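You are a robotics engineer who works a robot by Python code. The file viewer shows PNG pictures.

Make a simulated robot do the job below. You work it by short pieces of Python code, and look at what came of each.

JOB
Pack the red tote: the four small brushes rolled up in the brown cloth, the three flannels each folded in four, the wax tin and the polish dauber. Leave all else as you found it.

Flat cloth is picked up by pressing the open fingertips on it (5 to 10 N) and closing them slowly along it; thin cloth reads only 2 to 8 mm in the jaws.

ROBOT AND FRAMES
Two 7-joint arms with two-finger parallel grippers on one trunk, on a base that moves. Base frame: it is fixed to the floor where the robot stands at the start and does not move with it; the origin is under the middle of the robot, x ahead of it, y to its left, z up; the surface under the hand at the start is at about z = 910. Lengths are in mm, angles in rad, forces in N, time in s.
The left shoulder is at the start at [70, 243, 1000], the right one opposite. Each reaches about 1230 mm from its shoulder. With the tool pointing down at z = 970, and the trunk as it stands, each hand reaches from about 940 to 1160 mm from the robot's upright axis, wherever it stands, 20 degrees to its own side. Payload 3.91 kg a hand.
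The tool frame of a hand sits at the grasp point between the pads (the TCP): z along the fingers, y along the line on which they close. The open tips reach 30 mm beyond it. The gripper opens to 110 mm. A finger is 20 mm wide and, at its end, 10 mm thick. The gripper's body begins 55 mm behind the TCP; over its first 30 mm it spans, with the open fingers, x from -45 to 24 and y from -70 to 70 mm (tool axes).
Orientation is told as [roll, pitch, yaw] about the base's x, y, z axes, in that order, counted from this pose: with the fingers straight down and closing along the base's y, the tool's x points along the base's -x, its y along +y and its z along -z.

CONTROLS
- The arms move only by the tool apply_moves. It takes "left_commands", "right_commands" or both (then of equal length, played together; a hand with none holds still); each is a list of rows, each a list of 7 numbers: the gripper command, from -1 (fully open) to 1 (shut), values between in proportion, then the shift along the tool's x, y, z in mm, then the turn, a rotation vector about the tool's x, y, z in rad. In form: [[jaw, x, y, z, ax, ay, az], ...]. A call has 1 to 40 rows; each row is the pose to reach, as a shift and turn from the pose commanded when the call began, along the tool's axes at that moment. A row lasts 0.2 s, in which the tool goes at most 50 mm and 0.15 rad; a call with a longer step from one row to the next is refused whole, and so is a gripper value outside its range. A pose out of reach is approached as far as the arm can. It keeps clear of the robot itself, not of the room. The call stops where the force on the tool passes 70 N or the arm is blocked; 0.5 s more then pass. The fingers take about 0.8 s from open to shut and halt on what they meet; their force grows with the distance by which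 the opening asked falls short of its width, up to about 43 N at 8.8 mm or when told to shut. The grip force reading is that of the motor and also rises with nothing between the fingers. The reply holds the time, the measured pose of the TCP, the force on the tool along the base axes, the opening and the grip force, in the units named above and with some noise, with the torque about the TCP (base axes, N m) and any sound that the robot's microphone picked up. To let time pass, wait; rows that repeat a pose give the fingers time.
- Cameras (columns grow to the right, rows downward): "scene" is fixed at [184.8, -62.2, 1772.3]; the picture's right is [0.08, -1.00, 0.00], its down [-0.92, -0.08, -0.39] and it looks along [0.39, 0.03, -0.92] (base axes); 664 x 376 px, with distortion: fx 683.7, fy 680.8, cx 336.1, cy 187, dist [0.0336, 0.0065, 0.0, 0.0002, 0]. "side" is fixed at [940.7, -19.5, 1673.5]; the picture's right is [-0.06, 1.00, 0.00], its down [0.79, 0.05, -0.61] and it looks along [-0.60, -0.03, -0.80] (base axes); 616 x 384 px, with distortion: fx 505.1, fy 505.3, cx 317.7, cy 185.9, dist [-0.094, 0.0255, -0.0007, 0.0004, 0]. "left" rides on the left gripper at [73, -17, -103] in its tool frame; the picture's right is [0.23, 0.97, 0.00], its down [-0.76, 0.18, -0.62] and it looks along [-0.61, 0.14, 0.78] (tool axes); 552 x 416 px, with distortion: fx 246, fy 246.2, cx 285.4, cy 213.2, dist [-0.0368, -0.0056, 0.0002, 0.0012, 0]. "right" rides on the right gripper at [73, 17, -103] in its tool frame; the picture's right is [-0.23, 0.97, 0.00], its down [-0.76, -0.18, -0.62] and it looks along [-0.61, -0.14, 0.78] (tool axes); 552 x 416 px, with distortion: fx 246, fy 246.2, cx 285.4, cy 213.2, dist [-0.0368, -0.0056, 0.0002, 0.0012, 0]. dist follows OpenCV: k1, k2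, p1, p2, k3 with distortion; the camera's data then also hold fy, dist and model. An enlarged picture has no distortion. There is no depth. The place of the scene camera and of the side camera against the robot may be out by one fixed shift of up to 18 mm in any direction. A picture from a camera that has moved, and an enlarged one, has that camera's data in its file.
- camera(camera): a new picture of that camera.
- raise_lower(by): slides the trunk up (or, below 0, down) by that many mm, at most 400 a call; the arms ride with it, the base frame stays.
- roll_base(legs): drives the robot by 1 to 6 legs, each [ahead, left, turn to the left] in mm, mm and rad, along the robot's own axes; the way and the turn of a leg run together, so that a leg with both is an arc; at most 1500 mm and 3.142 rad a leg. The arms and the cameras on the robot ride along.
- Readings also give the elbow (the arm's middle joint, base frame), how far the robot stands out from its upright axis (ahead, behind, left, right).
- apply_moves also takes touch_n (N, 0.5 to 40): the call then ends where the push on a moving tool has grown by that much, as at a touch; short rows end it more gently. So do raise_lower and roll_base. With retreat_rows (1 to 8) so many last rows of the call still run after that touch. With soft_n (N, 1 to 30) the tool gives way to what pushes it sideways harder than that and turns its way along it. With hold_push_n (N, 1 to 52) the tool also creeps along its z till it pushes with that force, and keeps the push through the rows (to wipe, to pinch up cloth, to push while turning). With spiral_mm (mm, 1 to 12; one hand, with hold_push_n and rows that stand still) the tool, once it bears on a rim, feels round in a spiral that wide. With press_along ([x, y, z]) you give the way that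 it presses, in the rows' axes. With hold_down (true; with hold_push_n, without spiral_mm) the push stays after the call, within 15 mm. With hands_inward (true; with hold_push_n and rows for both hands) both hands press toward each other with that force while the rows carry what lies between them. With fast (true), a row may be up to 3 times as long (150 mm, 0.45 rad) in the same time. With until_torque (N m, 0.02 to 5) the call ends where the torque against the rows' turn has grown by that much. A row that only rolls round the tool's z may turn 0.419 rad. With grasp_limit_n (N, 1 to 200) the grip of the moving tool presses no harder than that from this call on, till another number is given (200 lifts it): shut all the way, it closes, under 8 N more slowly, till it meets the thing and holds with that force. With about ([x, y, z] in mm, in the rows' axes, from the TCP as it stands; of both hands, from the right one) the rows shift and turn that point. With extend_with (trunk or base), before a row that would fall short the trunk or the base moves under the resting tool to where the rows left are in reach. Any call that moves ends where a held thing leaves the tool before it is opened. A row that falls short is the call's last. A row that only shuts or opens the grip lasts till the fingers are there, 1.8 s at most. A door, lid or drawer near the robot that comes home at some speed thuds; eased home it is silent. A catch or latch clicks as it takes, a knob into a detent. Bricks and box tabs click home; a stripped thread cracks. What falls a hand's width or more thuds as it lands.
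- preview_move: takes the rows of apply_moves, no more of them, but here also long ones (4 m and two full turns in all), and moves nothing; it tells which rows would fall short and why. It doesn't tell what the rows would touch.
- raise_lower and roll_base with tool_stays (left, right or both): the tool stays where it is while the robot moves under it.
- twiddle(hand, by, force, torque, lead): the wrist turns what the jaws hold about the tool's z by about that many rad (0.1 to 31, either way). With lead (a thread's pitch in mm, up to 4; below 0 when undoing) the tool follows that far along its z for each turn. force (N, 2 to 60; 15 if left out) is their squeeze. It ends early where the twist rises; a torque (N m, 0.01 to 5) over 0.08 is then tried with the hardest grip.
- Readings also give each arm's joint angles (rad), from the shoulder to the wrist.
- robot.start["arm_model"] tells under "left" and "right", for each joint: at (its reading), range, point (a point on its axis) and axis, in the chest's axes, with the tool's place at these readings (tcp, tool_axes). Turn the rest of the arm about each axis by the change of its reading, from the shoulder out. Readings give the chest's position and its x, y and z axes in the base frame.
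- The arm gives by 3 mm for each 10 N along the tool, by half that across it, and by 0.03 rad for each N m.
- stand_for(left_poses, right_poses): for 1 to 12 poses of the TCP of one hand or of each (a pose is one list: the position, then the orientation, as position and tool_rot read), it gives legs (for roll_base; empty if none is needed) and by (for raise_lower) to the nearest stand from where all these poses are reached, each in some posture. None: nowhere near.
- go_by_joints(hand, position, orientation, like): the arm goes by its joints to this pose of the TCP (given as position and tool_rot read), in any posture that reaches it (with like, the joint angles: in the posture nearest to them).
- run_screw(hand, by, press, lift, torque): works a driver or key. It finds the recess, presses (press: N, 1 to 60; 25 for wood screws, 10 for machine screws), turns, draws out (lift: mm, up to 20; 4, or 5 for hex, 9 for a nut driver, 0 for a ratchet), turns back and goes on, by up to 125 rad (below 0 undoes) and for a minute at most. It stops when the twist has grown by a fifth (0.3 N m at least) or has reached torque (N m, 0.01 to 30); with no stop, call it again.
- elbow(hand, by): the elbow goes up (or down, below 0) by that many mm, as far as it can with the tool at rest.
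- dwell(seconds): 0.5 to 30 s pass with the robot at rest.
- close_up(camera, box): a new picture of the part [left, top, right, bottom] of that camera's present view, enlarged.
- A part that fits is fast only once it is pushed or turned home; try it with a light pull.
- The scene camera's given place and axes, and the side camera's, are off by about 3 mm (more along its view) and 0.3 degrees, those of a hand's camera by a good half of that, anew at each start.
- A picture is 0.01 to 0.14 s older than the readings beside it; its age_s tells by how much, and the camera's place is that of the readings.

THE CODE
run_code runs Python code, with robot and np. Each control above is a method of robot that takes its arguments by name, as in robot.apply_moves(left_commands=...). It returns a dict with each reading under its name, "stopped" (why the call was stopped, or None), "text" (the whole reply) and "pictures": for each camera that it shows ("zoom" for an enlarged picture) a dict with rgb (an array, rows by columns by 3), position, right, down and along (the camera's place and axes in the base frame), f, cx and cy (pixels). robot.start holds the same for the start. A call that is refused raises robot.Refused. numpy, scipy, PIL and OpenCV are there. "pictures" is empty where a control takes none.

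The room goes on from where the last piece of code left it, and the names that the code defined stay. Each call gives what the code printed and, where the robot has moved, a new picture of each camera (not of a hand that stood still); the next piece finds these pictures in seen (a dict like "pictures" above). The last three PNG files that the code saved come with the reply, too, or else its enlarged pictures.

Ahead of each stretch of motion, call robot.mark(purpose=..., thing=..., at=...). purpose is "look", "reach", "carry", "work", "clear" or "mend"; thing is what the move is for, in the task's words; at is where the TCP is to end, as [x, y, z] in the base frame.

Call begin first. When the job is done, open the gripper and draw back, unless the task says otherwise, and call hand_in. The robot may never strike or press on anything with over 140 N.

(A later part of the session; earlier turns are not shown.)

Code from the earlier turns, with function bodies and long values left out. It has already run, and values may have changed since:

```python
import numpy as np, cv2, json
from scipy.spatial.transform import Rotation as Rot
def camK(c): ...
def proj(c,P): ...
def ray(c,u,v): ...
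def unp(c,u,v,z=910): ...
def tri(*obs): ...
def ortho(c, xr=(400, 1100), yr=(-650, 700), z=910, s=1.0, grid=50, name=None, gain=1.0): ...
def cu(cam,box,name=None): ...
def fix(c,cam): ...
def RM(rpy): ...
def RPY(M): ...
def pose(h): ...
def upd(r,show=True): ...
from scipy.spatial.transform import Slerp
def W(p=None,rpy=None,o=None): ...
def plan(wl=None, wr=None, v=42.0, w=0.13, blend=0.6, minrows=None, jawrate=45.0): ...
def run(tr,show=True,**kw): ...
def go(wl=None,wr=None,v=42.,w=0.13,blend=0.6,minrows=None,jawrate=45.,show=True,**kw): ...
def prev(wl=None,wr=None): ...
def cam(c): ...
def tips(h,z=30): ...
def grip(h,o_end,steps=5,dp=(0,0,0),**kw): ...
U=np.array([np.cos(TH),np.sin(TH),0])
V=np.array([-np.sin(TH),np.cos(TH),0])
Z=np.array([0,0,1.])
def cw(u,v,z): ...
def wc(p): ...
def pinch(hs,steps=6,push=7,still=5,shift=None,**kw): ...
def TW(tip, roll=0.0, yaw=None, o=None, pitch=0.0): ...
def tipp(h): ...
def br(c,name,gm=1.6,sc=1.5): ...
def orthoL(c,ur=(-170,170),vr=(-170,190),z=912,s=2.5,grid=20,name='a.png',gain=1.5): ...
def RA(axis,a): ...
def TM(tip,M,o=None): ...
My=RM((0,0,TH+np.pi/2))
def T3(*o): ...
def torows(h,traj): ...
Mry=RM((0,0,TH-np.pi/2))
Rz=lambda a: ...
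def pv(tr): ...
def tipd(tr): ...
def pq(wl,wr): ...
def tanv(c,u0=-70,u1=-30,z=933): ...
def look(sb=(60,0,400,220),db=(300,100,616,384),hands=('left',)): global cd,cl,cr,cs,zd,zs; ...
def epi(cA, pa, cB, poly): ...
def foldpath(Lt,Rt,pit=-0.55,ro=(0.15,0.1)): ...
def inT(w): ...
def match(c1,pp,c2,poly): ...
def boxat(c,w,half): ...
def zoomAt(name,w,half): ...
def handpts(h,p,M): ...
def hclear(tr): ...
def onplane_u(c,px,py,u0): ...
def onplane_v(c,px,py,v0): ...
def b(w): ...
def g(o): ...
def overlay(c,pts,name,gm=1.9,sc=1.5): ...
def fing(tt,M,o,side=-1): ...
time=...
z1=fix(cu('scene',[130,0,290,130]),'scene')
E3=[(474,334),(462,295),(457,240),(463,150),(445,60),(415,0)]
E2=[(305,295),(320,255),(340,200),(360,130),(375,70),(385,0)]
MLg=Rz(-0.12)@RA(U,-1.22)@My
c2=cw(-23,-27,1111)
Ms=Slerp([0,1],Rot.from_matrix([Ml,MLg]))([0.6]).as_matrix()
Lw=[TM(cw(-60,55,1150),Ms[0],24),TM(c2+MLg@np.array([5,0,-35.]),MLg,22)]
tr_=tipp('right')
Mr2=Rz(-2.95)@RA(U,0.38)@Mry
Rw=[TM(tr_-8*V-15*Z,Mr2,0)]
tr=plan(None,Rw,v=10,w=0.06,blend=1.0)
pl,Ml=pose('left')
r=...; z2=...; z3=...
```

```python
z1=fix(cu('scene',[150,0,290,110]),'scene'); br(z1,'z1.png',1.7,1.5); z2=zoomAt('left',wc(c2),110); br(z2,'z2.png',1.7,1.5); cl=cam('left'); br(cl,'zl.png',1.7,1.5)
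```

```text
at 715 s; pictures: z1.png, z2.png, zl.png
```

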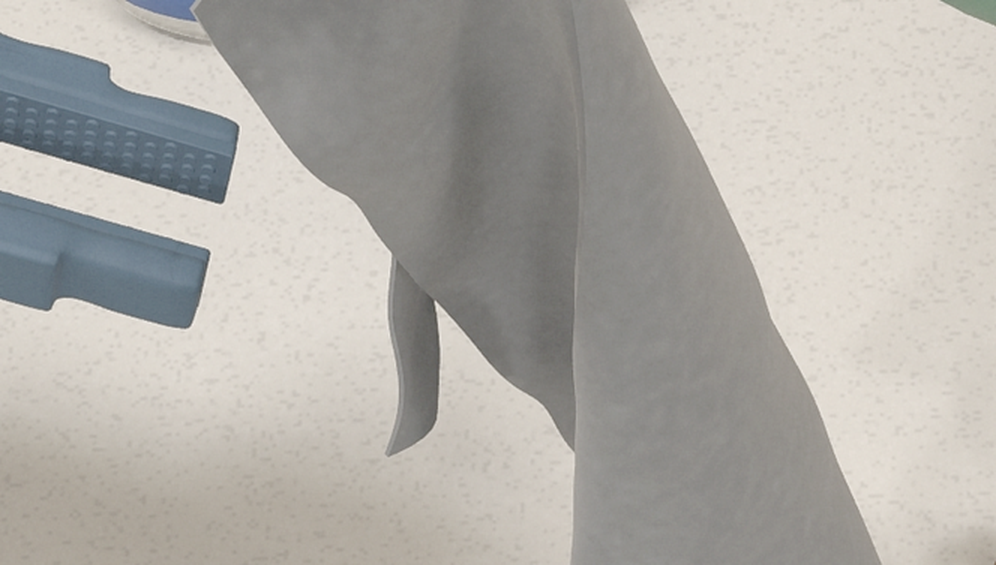

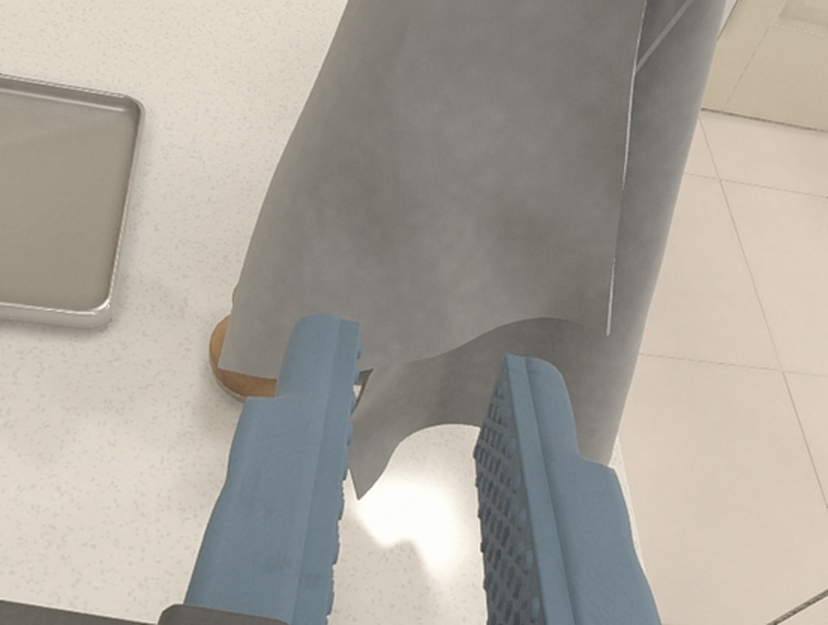

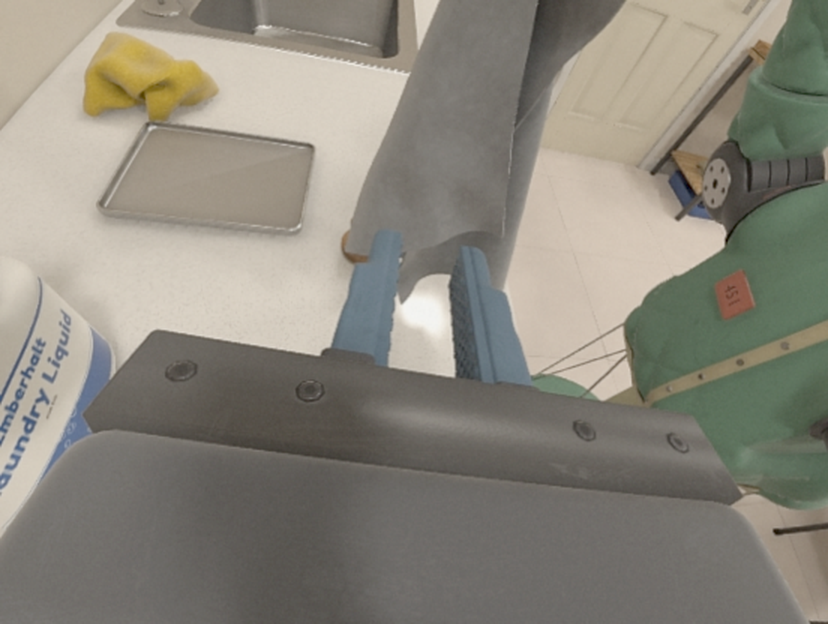

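```python
w_,r_=T3((z1,388/1.5,456/1.5),(z2,609/1.5,335/1.5)); print(w_,r_); c2=cw(*w_)
for q in ((612,280),(620,220),(630,120)): print('up',q,match(z2,q,z1,[(388,456),(398,420),(397,370),(389,310),(392,255)]))
for q in ((580,322),(540,318),(490,330)): print('low',q,match(z2,q,z1,[(388,456),(420,440),(436,420),(440,360),(435,300)]))
for yaw in (0.8,1.0,1.2):
    Mt=Rz(yaw)@RA(U,-1.22)@My
    print(yaw,pq([TM(c2+Mt@np.array([5,0,-35.]),Mt),TM(c2+Mt@np.array([5,0,14.]),Mt)],None))
```

```text
[ -66.7  -33.5 1107.9] [0.1 0.1]
up (612, 280) (array([ -63. ,  -37.6, 1119.5]), array([0.1, 0.1]), array([397.85714286, 412.85714286]))
up (620, 220) (array([ -59. ,  -39.2, 1133.3]), array([0.1, 0.1]), array([395.85714286, 361.42857143]))
up (630, 120) (array([ -53. ,  -41.3, 1152.6]), array([0.1, 0.1]), array([390.28571429, 286.42857143]))
low (580, 322) (array([ -61.5,  -39.1, 1105.3]), array([0.1, 0.1]), array([417.71428571, 441.14285714]))
low (540, 318) (array([ -53.8,  -42.2, 1101.8]), array([0.1, 0.1]), array([436., 420.]))
low (490, 330) (array([ -43.2,  -41.2, 1097.2]), array([0.1, 0.1]), array([438., 390.]))
0.8 left hand would fall short: row 1 (row 1: joint 4 at its end (1 is at the shoulder); short by 8.0 mm and 0.07 rad; another posture of the arm reaches the last pose; with extend_with the robot looks for a place from which the rows are in reach)
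1.0 left hand would fall short: row 1, 2 (row 1: joint 4 at its end (1 is at the shoulder); short by 22.0 mm and 0.227 rad; the last pose is in reach with the trunk moved by -50.0 mm; with extend_with the robot looks for a place from which the rows are in reach)
1.2 left hand would fall short: row 1, 2 (row 1: joint 4 at its end (1 is at the shoulder); short by 34.0 mm and 0.384 rad; the last pose is in reach with the trunk moved by -50.0 mm; with extend_with the robot looks for a place from which the rows are in reach)
at 715 s; pictures: scene, side
```

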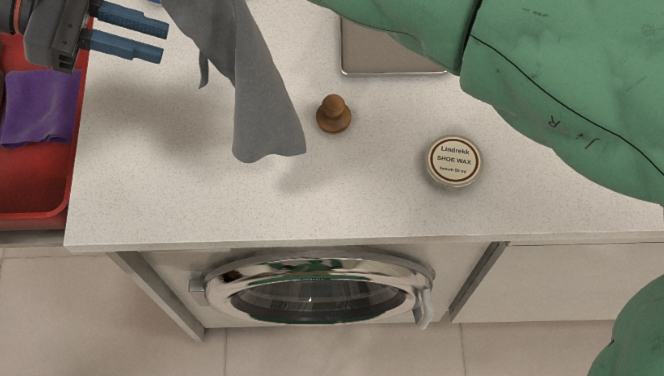

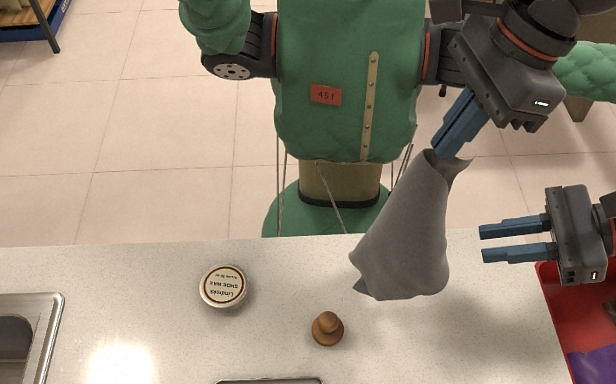

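```python
MLg=Rz(0.85)@RA(U,-1.12)@My; c2n=c2+38*U
pl,Ml=pose('left'); Ms=Slerp([0,1],Rot.from_matrix([Ml,MLg]))([0.5]).as_matrix(); tr_=tipp('right')
Lw=[TM(cw(-40,12,1128),Ms[0],24),TM(c2n+MLg@np.array([5,0,-32.]),MLg,22)]
Rw=[TM(tr_+22*U,Mr2,0),TM(tr_+38*U,Mr2,0)]
tr=plan(Lw,Rw,v=20,w=0.1,blend=1.0); print(hclear(tr)); r=pv(tr)
if 'short' not in r['text']:
    robot.mark(purpose='reach',thing='grey flannel',at=Lw[-1][0].round().tolist())
    r=run(tr); time.sleep(3.4)
    z2=zoomAt('left',wc(c2n),75); z1=zoomAt('scene',wc(c2n),60); z3=zoomAt('side',wc(c2n),52); br(z1,'z1.png',1.7,1.5); br(z2,'z2.png',1.7,1.5); br(z3,'z3.png',1.7,1.5)
```

```text
[105. 104. 105. 107. 111. 111. 109. 105.  98.  93.  86.  81.  79.  79.]
every row is in reach
t=717.9 stop=None
 left: [571.8, 164.9, 1139.3] rot [-0.009, 1.124, 2.505] F [0.2, 0.7, 0.3] open 22.4 grip 0.0
 right: [631.5, 110.8, 1297.9] rot [0.002, 0.382, 1.859] F [-0.3, 0.8, -1.1] open 1.7 grip 43.1
at 719 s; pictures: scene, right, left, side, z1.png, z2.png, z3.png
```

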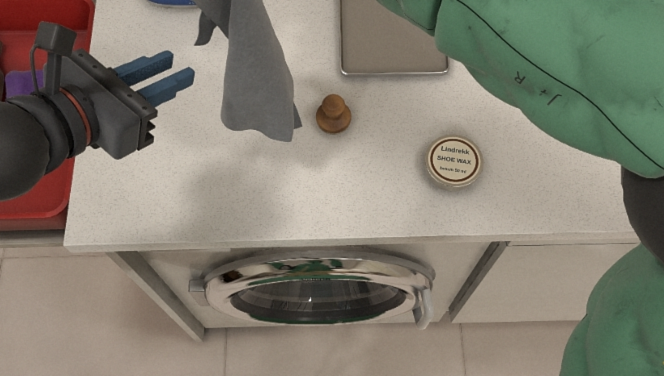

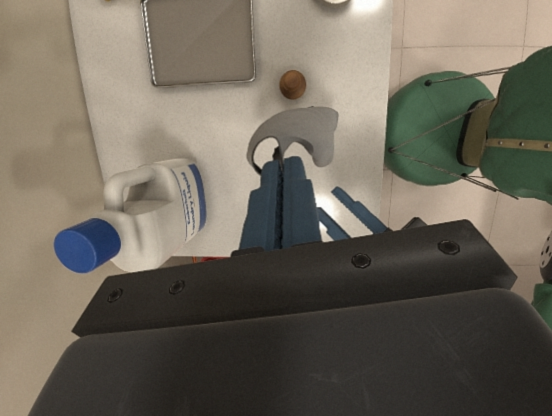

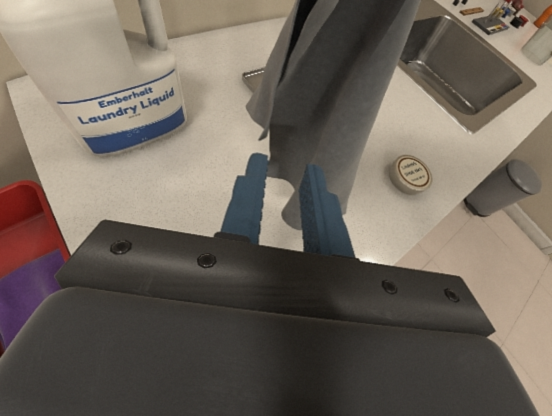

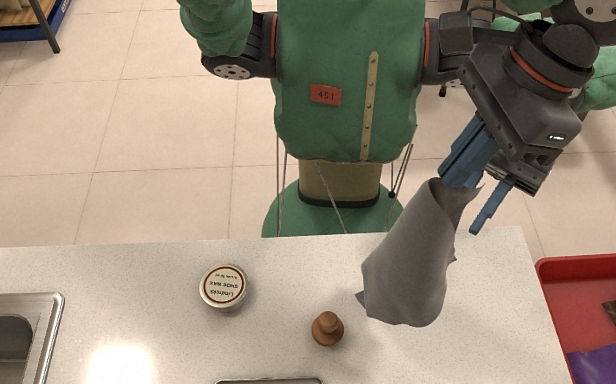

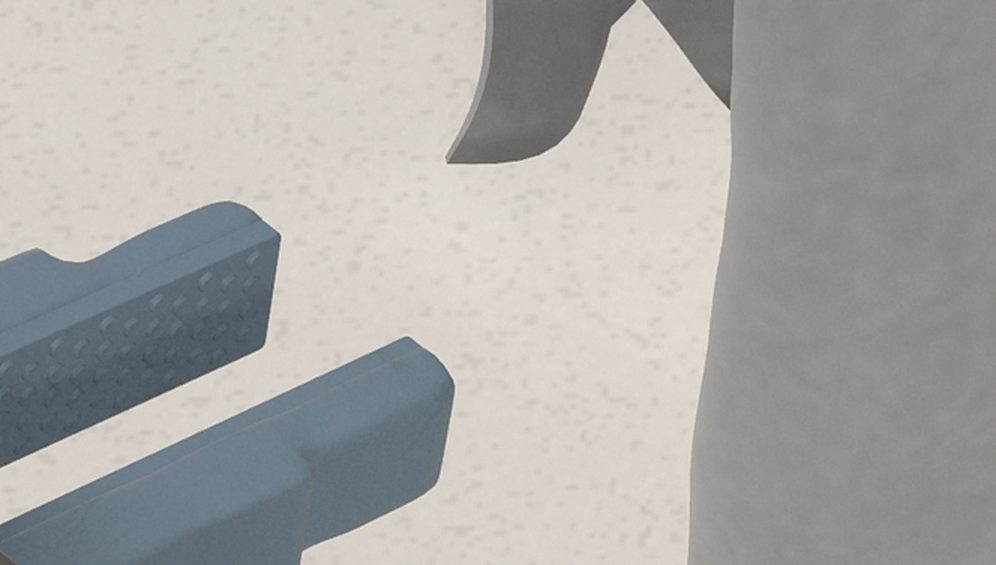

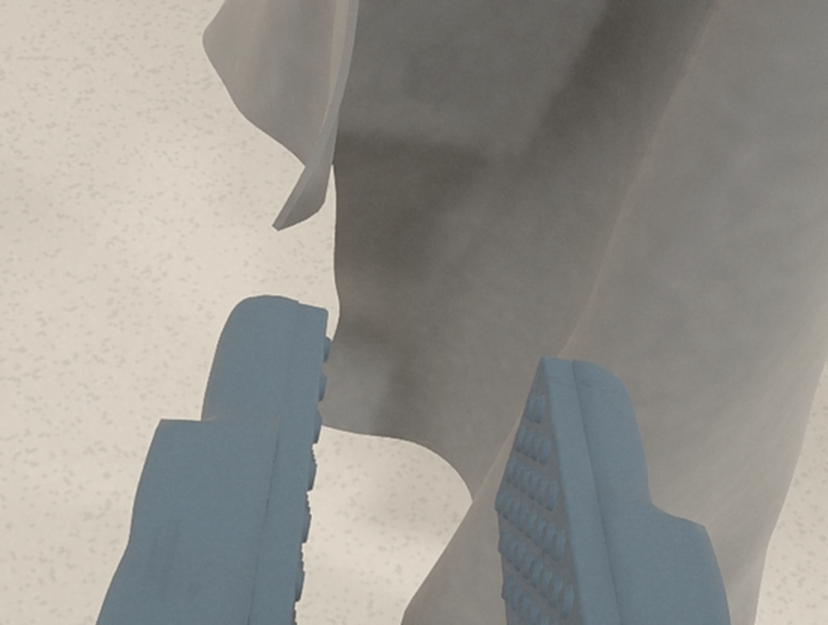

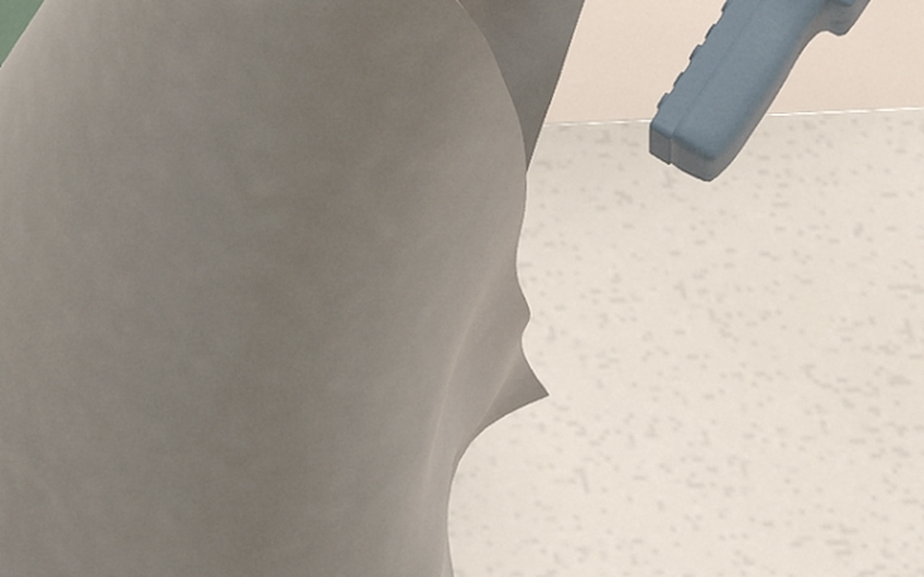

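```python
w_,r_=T3((z1,447/1.5,162/1.5),(z2,276/1.5,228/1.5),(z3,548/1.5,395/1.5)); c2=cw(*w_)
pl,Ml=pose('left'); tl=tipp('left')
def inL(w): return np.round(Ml.T@(cw(*w)-tl),1)
print(w_,r_,inL(w_))
w2,r2=T3((z1,447/1.5,162/1.5),(z2,276/1.5,228/1.5)); print(w2,r2,inL(w2))
for q in ((305,180),(325,130),(345,60)):
    m=match(z2,q,z1,[(447,162),(468,120),(482,80),(488,0)]); print('up',m[0],m[1],inL(m[0]))
for q in ((300,222),(320,208)):
    m=match(z2,q,z1,[(447,162),(500,162),(550,150),(575,125),(610,28)]); print('low',m[0],m[1],inL(m[0]))
```

```text
[  -9.4  -24.2 1109.8] [0.5 1.2 0.8] [  0.3 -19.5  39.2]
[  -7.9  -24.2 1107.9] [0.4 0.4] [ -0.9 -20.5  41. ]
up [  -7.4  -28.  1115.1] [0.1 0.1] [  6.9 -18.   40.5]
up [  -6.3  -30.9 1121.5] [0.1 0.1] [ 13.8 -16.6  40.2]
up [  -4.5  -33.5 1130.6] [0. 0.] [ 23.4 -15.9  39.1]
low [  -4.1  -31.4 1102.1] [0. 0.] [ -2.8 -17.6  50.4]
low [  -3.6  -34.9 1102.7] [0. 0.] [ -1.1 -15.3  52.6]
at 719 s; pictures: none, as the robot has not moved
```

```python
Lw=[TM(tl+Ml@np.array([6,-18,24.]),Ml,22),TM(tl+Ml@np.array([6,-18,56.]),Ml,22),TM(tl+Ml@np.array([6,-17.5,56.]),Ml,0)]
robot.mark(purpose='reach',thing='grey flannel',at=Lw[-1][0].round().tolist())
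r=go(Lw,None,v=15,minrows=[1,2,3],blend=0.35)
z2=zoomAt('left',wc(c2),75); z1=zoomAt('scene',wc(c2),60); br(z1,'z1.png',1.7,1.2); br(z2,'z2.png',1.7,1.2)
```

```text
t=721.9 stop=None
 left: [625.3, 147.7, 1120.6] rot [0.004, 1.122, 2.513] F [0.1, 0.5, 0.2] open 1.9 grip 42.9
 right: [631.5, 110.5, 1298.3] rot [0.002, 0.382, 1.859] F [-0.2, 0.6, -0.7] open 1.7 grip 42.8
at 722 s; pictures: scene, left, side, z1.png, z2.png
```

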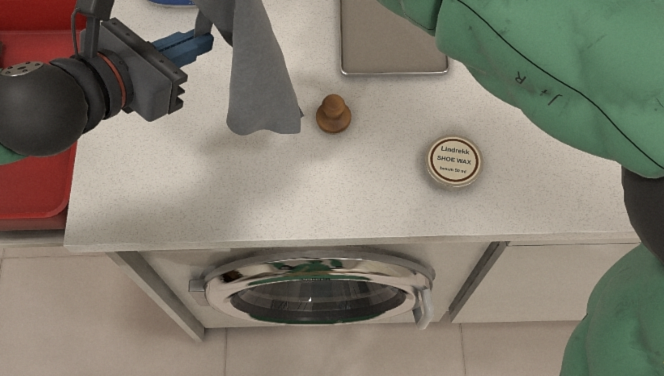

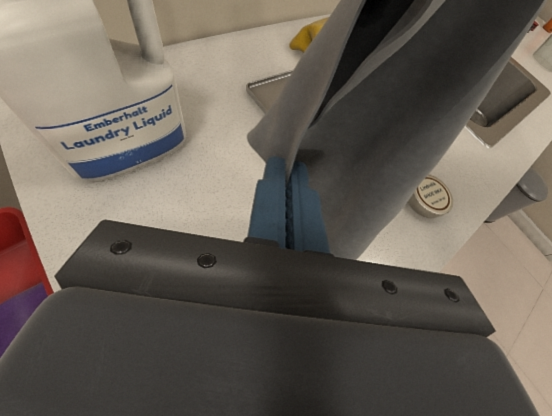

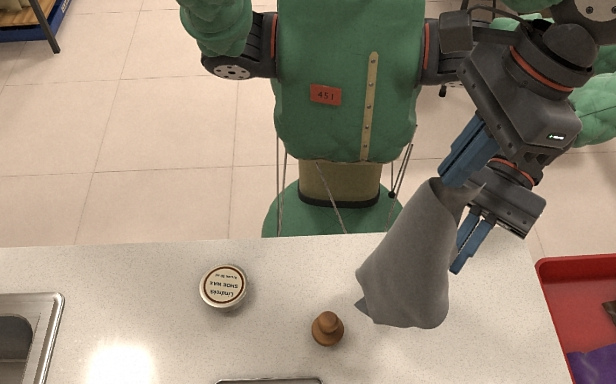

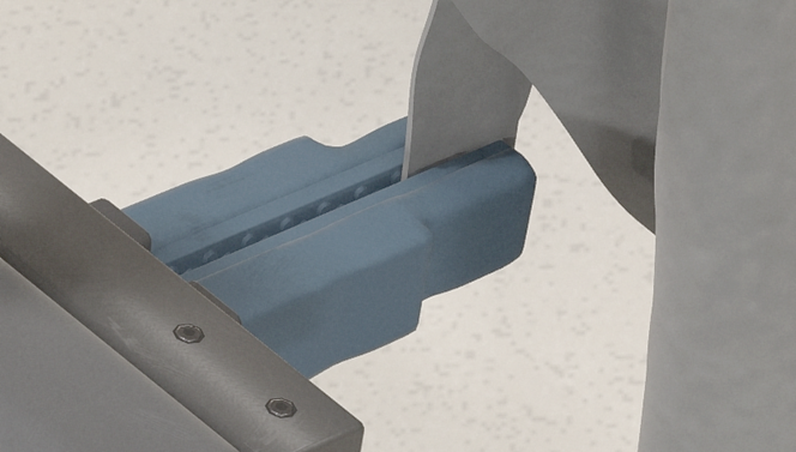

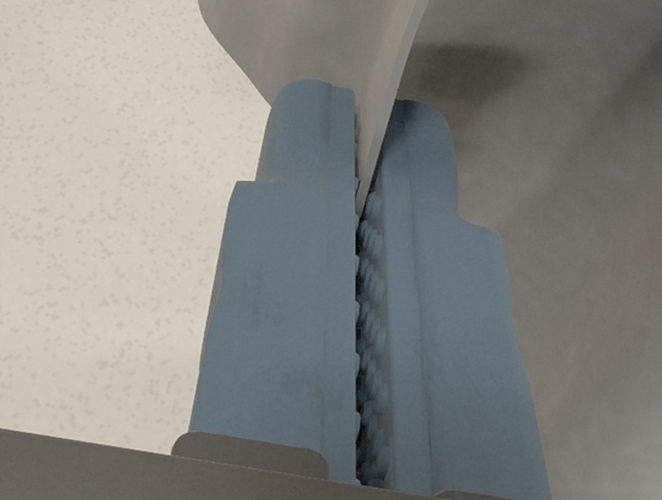

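```python
Lw=[TM(cw(-35,25,1135),Rz(0.55)@RA(U,-0.85)@My,0),TM(cw(-95,100,1185),Rz(0.25)@RA(U,-0.45)@My,0),TM(cw(-150,150,1222),RA(U,-0.1)@My,0)]
Rw=[TM(cw(-45,-62,1258),Rz(-2.0)@RA(U,0.15)@Mry,0),TM(cw(-100,-48,1222),Rz(-1.0)@RA(U,0.15)@Mry,0),TM(cw(-150,-33,1186),RA(U,0.22)@Mry,0)]
tr=plan(Lw,Rw,v=30,w=0.125,blend=0.8); print(len(tr['left']),tipd(tr),hclear(tr)); r=pv(tr)
if 'short' not in r['text'] and hclear(tr).min()>20:
    robot.mark(purpose='work',thing='grey flannel',at=Lw[-1][0].round().tolist())
    r=run(tr); time.sleep(2)
    zd=fix(cu('side',[370,80,616,270]),'side'); br(zd,'zd.png',1.7,1.5); z2=cu('right',[200,40,380,220]); br(z2,'z2.png',1.7,1.3)
```

```text
28 [166. 164. 162. 159. 156. 154. 153. 152. 151. 149. 146. 144. 142. 142.
 143. 145. 148. 151. 154. 157. 160. 164. 168. 173. 178. 183. 186. 187.] [80. 80. 81. 78. 73. 68. 62. 54. 51. 51. 54. 51. 52. 48. 48. 53. 62. 70.
 77. 71. 63. 57. 52. 48. 47. 47. 47. 47.]
every row is in reach
t=728.6 stop=None
 left: [476.6, 306.3, 1251.5] rot [-0.005, 0.099, 1.667] F [-0.2, 0.2, -0.1] open 1.9 grip 43.1
 right: [495.8, 115.4, 1214.8] rot [-0.002, 0.225, -1.477] F [-0.1, -0.5, -0.2] open 1.7 grip 43.0
at 731 s; pictures: scene, right, left, side, zd.png, z2.png
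```

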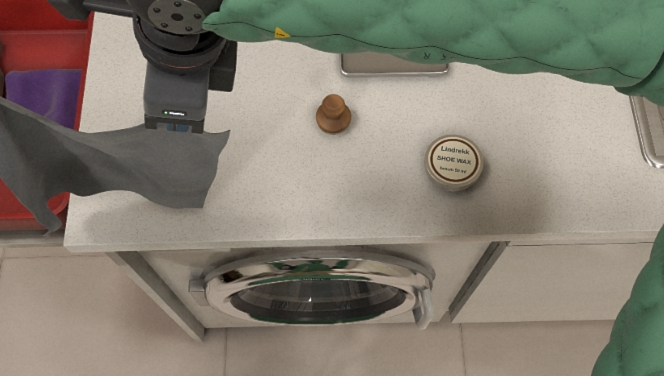

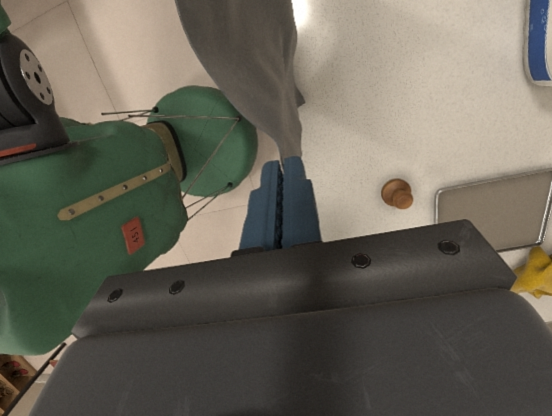

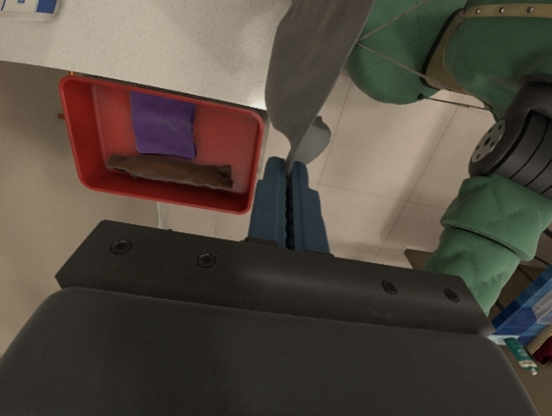

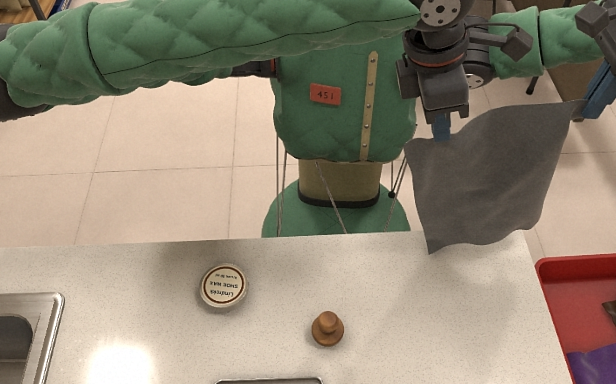

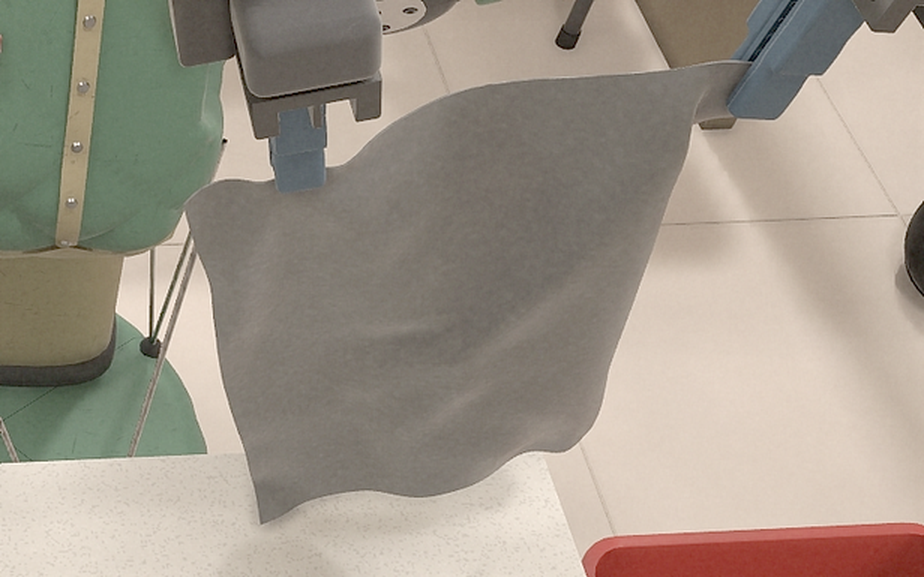

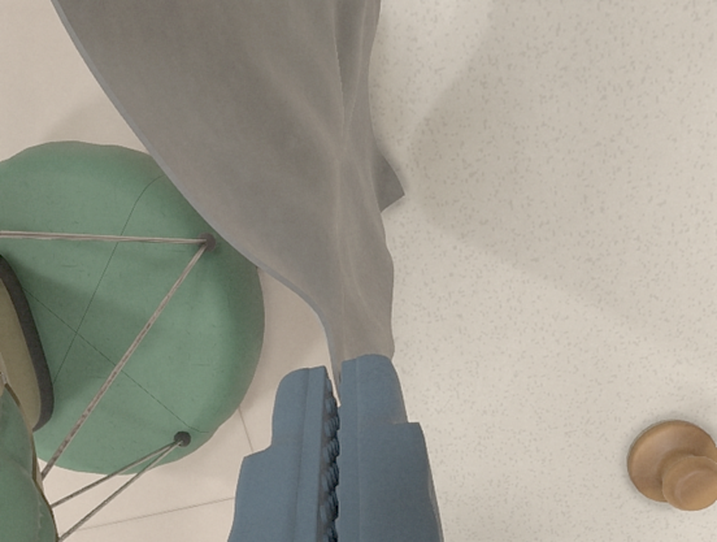

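```python
tl=tipp('left'); tr_=tipp('right'); pr,Mr=pose('right'); dd=(tr_-tl)/np.linalg.norm(tr_-tl)
Rw=[TM(tr_+16*dd,Mr,0),TM(tr_+40*dd,Mr,0)]
robot.mark(purpose='work',thing='grey flannel',at=Rw[-1][0].round().tolist())
r=go(None,Rw,v=[5,4],blend=0.3,grasp_limit_n=2.5,touch_n=10)
print(np.linalg.norm(tipp('left')-tipp('right')))
zd=fix(cu('side',[390,100,490,170]),'side'); br(zd,'zd.png',1.7,1.2); z2=cu('right',[220,80,360,220]); br(z2,'z2.png',1.7,1.2)
```

```text
t=733.3 stop=None
 left: [477.0, 304.8, 1250.2] rot [-0.005, 0.101, 1.667] F [0.7, -7.8, -2.7] open 1.9 grip 42.7
 right: [499.1, 78.4, 1208.4] rot [0.007, 0.234, -1.475] F [-1.1, 7.1, 2.2] open 2.0 grip 4.9
221.35125761312065
at 734 s; pictures: scene, right, side, zd.png, z2.png
```

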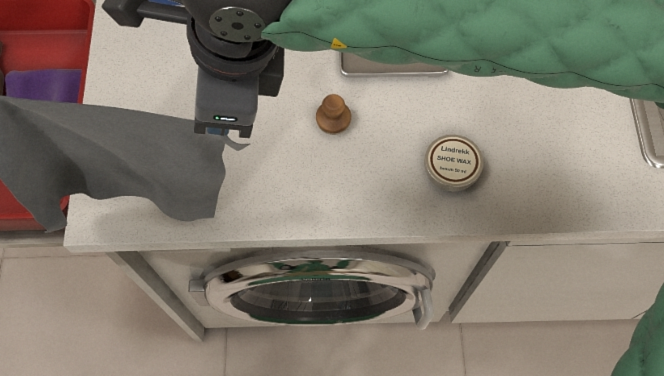

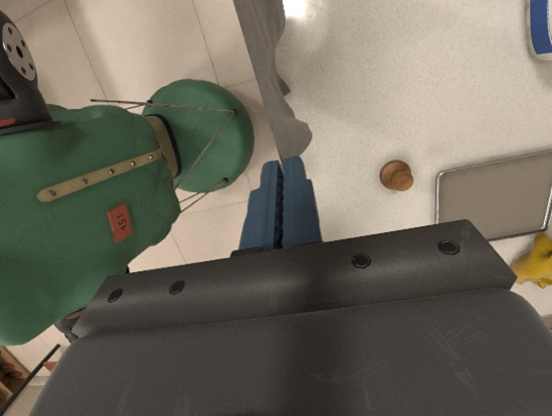

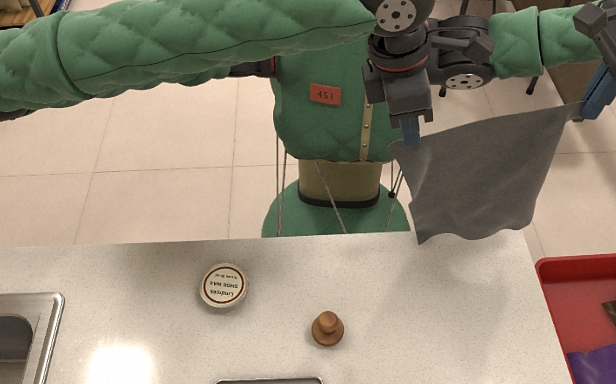

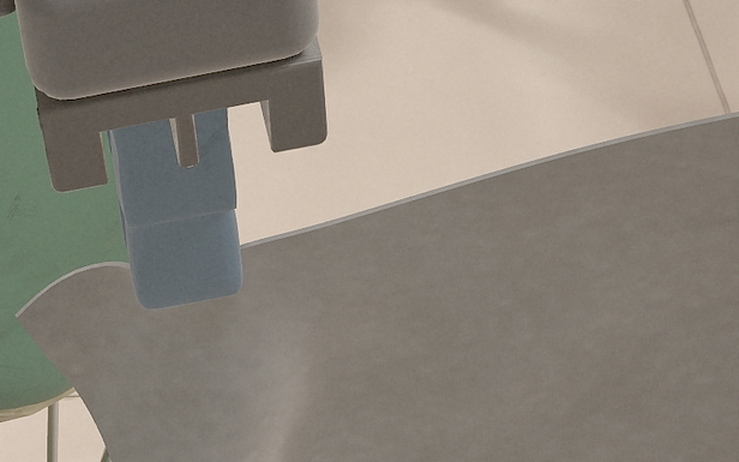

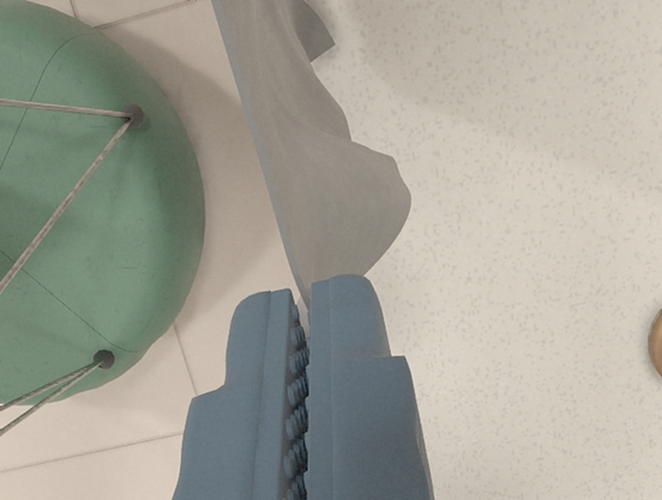

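```python
tl=tipp('left'); tr_=tipp('right'); pr,Mr=pose('right'); dd=(tr_-tl)/np.linalg.norm(tr_-tl)
Rw=[TM(tr_+24*dd,Mr,0)]
robot.mark(purpose='work',thing='grey flannel',at=Rw[-1][0].round().tolist())
r=go(None,Rw,v=4,blend=0.3,grasp_limit_n=1.5,touch_n=10)
print(np.linalg.norm(tipp('left')-tipp('right')))
zd=fix(cu('side',[360,100,460,170]),'side'); br(zd,'zd.png',1.7,1.2)
```

```text
t=735.1 stop=stopped in row 5 (right hand): the held thing left the tool; the commanded pose is now the measured one
 left: [477.0, 306.4, 1251.3] rot [-0.005, 0.099, 1.667] F [-0.2, 0.3, 0.0] open 1.9 grip 43.0
 right: [500.4, 64.3, 1205.0] rot [0.005, 0.223, -1.475] F [-0.4, -0.6, -0.2] open 1.0 grip 0.0
238.0570690225866
at 735 s; pictures: scene, right, side, zd.png
```

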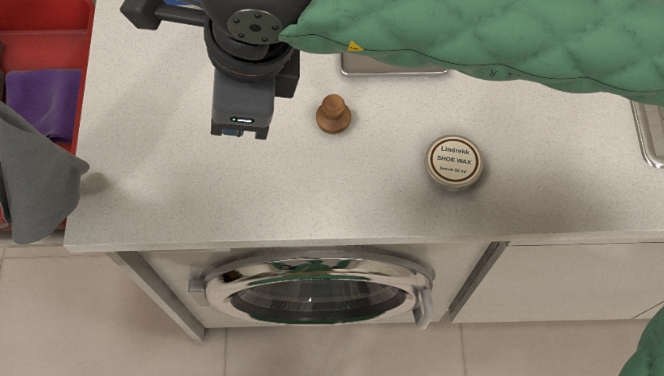

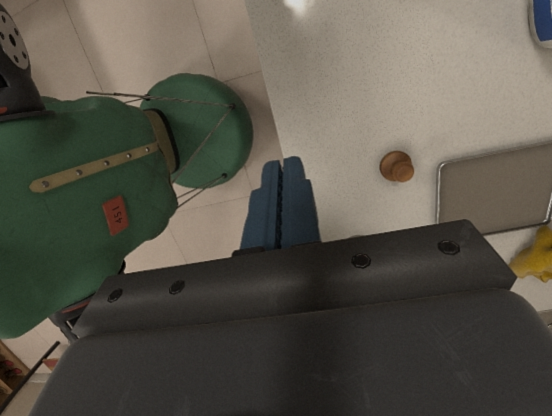

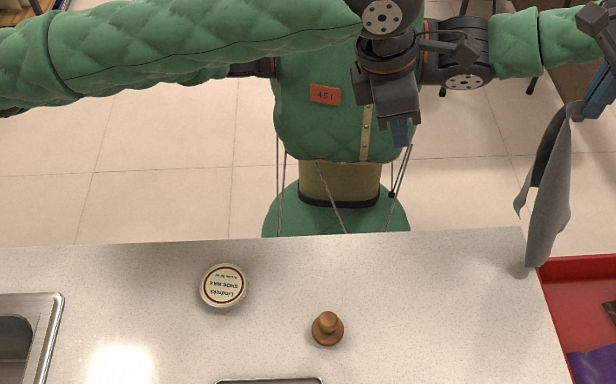

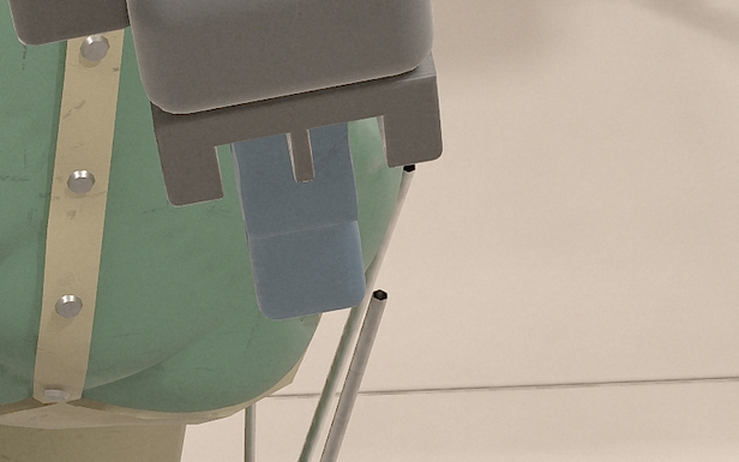

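```python
MRs=RA(U,1.15)@Mry
Lw=[TM(cw(-140,135,1270),RA(U,-0.2)@My,0),TM(cw(-100,95,1292),RA(U,-0.3)@My,0)]
Rw=[TM(cw(-130,-85,1130),RA(U,0.7)@Mry,26),TM(cw(-100,-60,1090),MRs,26)]
tr=plan(Lw,Rw,v=25,w=0.11,blend=0.9); print(len(tr['left']),hclear(tr)); r=pv(tr)
if 'short' not in r['text'] and hclear(tr).min()>20:
    robot.mark(purpose='mend',thing='grey flannel',at=Rw[-1][0].round().tolist())
    r=run(tr,grasp_limit_n=200); time.sleep(3.4)
    z1=fix(cu('scene',[0,40,260,230]),'scene'); z3=fix(cu('side',[440,70,616,290]),'side'); z2=cam('right')
    br(z1,'z1.png',1.7,1.5); br(z3,'z3.png',1.7,1.5); br(z2,'z2.png',1.7,1.5)
```

```text
13 [100. 107. 123. 144. 167. 191. 211. 227. 234. 237. 240. 242. 243.]
every row is in reach
t=742.3 stop=None
 left: [531.4, 263.0, 1320.4] rot [-0.002, 0.298, 1.663] F [-0.3, 0.2, -0.2] open 1.9 grip 43.2
 right: [549.7, 72.4, 1102.3] rot [0.0, 1.148, -1.478] F [1.3, -0.6, 2.3] open 26.0 grip 0.1
at 745 s; pictures: scene, right, left, side, z1.png, z3.png, z2.png
```

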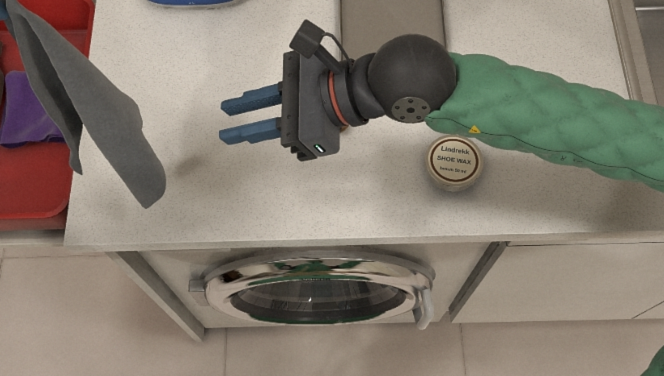

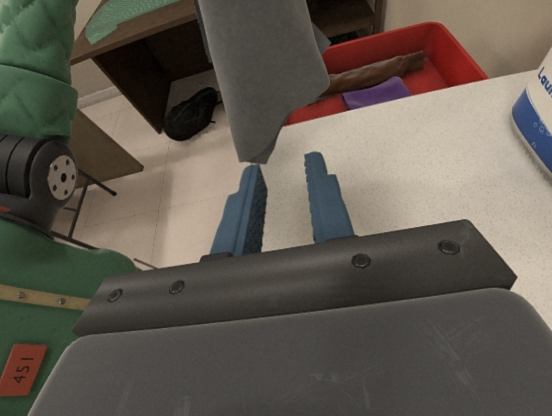

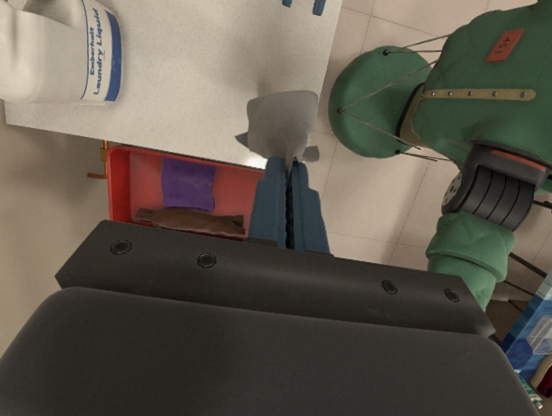

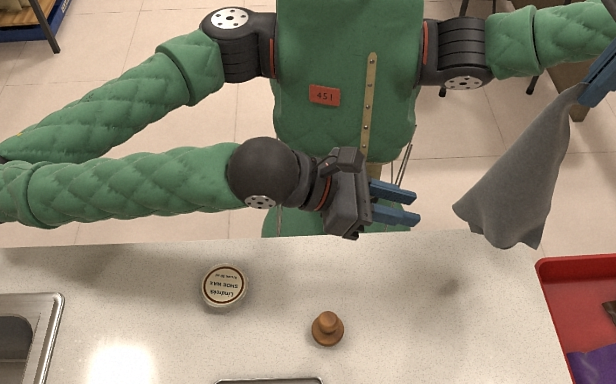

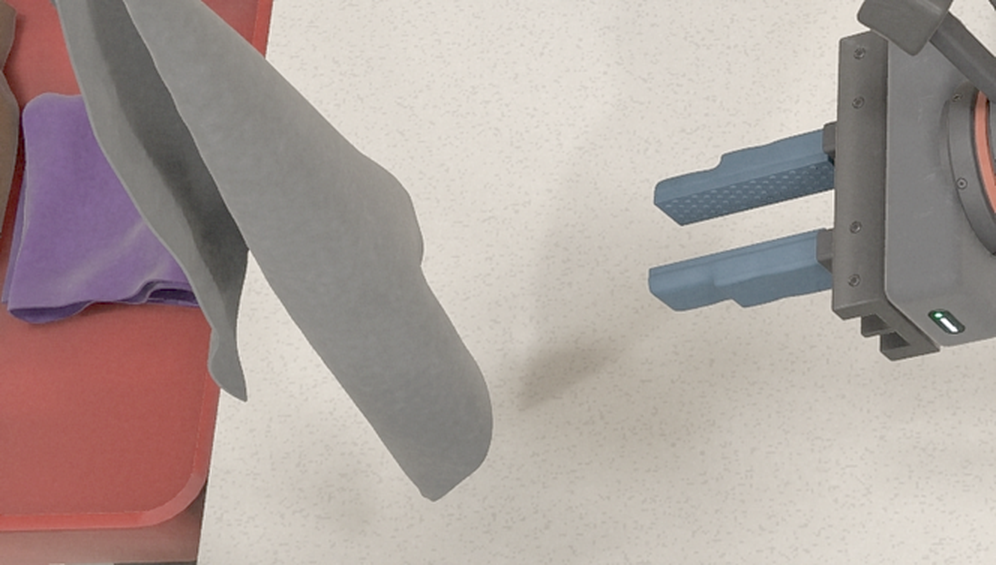

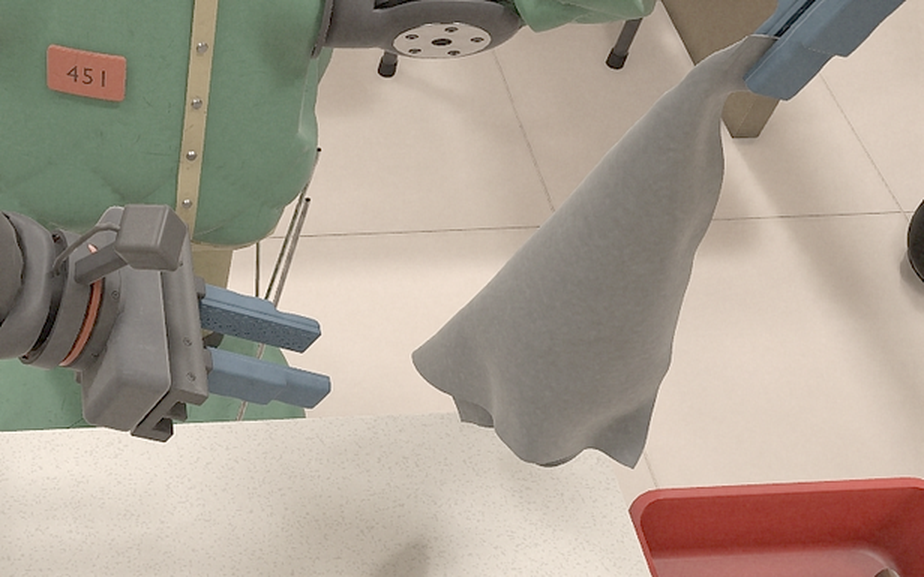

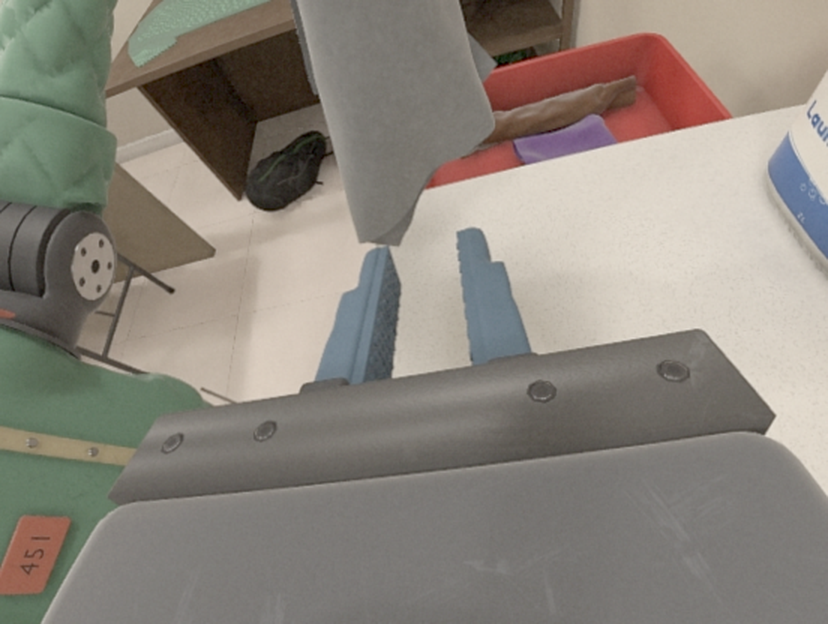

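```python
z4=cu('left',[215,70,345,180]); br(z4,'z4.png',1.7,1.3)
cl=cam('left'); print(T3((z1,245/1.5,400/1.5),(cl,318,150)),T3((z1,245/1.5,400/1.5),(cl,316,160)), T3((z3,634/1.5,467/1.5),(cl,234,137),(z2,497/1.5,62/1.5)))
```

```text
(array([-161.1,   94.5, 1084. ]), array([2., 2.])) (array([-160.4,  103.3, 1078.8]), array([8.7, 8.7])) (array([ -42.4,  104.9, 1067.5]), array([1.9, 1.7, 1.5]))
at 745 s; pictures: z4.png
```

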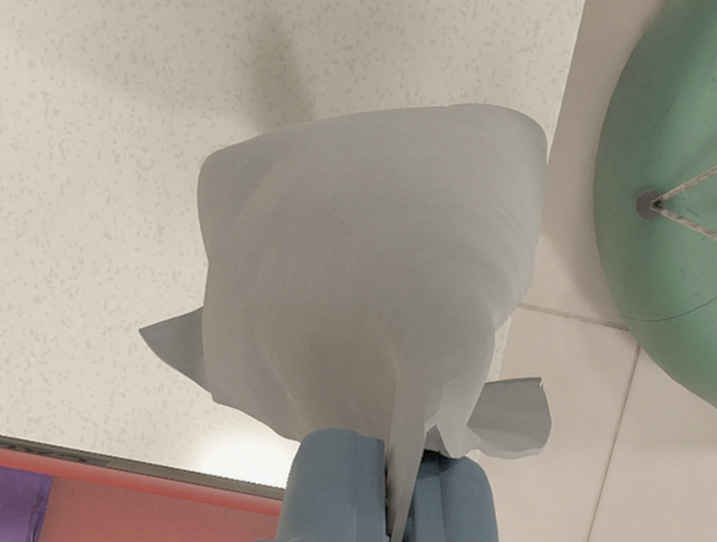

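```python
Ml3=Rz(1.45)@RA(U,-0.3)@My
Lw=[TM(cw(-90,95,1292),Ml3,0)]
tr=plan(Lw,None,v=20,w=0.11,blend=1.3); print(len(tr['left'])); r=pv(tr)
if 'short' not in r['text']:
    robot.mark(purpose='mend',thing='grey flannel',at=Lw[-1][0].round().tolist())
    r=run(tr); time.sleep(3.4)
    ce=(-95,35,1084)
    z1=zoomAt('scene',ce,85); z3=zoomAt('side',ce,75); z2=zoomAt('right',ce,100)
    br(z1,'z1.png',1.7,1.5); br(z3,'z3.png',1.7,1.5); br(z2,'z2.png',1.7,1.5)
```

```text
19
every row is in reach
t=749.7 stop=None
 left: [533.5, 255.0, 1320.3] rot [0.004, 0.297, 3.121] F [-0.4, 0.4, -0.2] open 1.9 grip 42.5
 right: [549.7, 72.4, 1102.3] rot [0.0, 1.148, -1.478] F [1.3, -0.4, 2.2] open 26.0 grip 0.1
at 753 s; pictures: scene, left, side, z1.png, z3.png, z2.png
```

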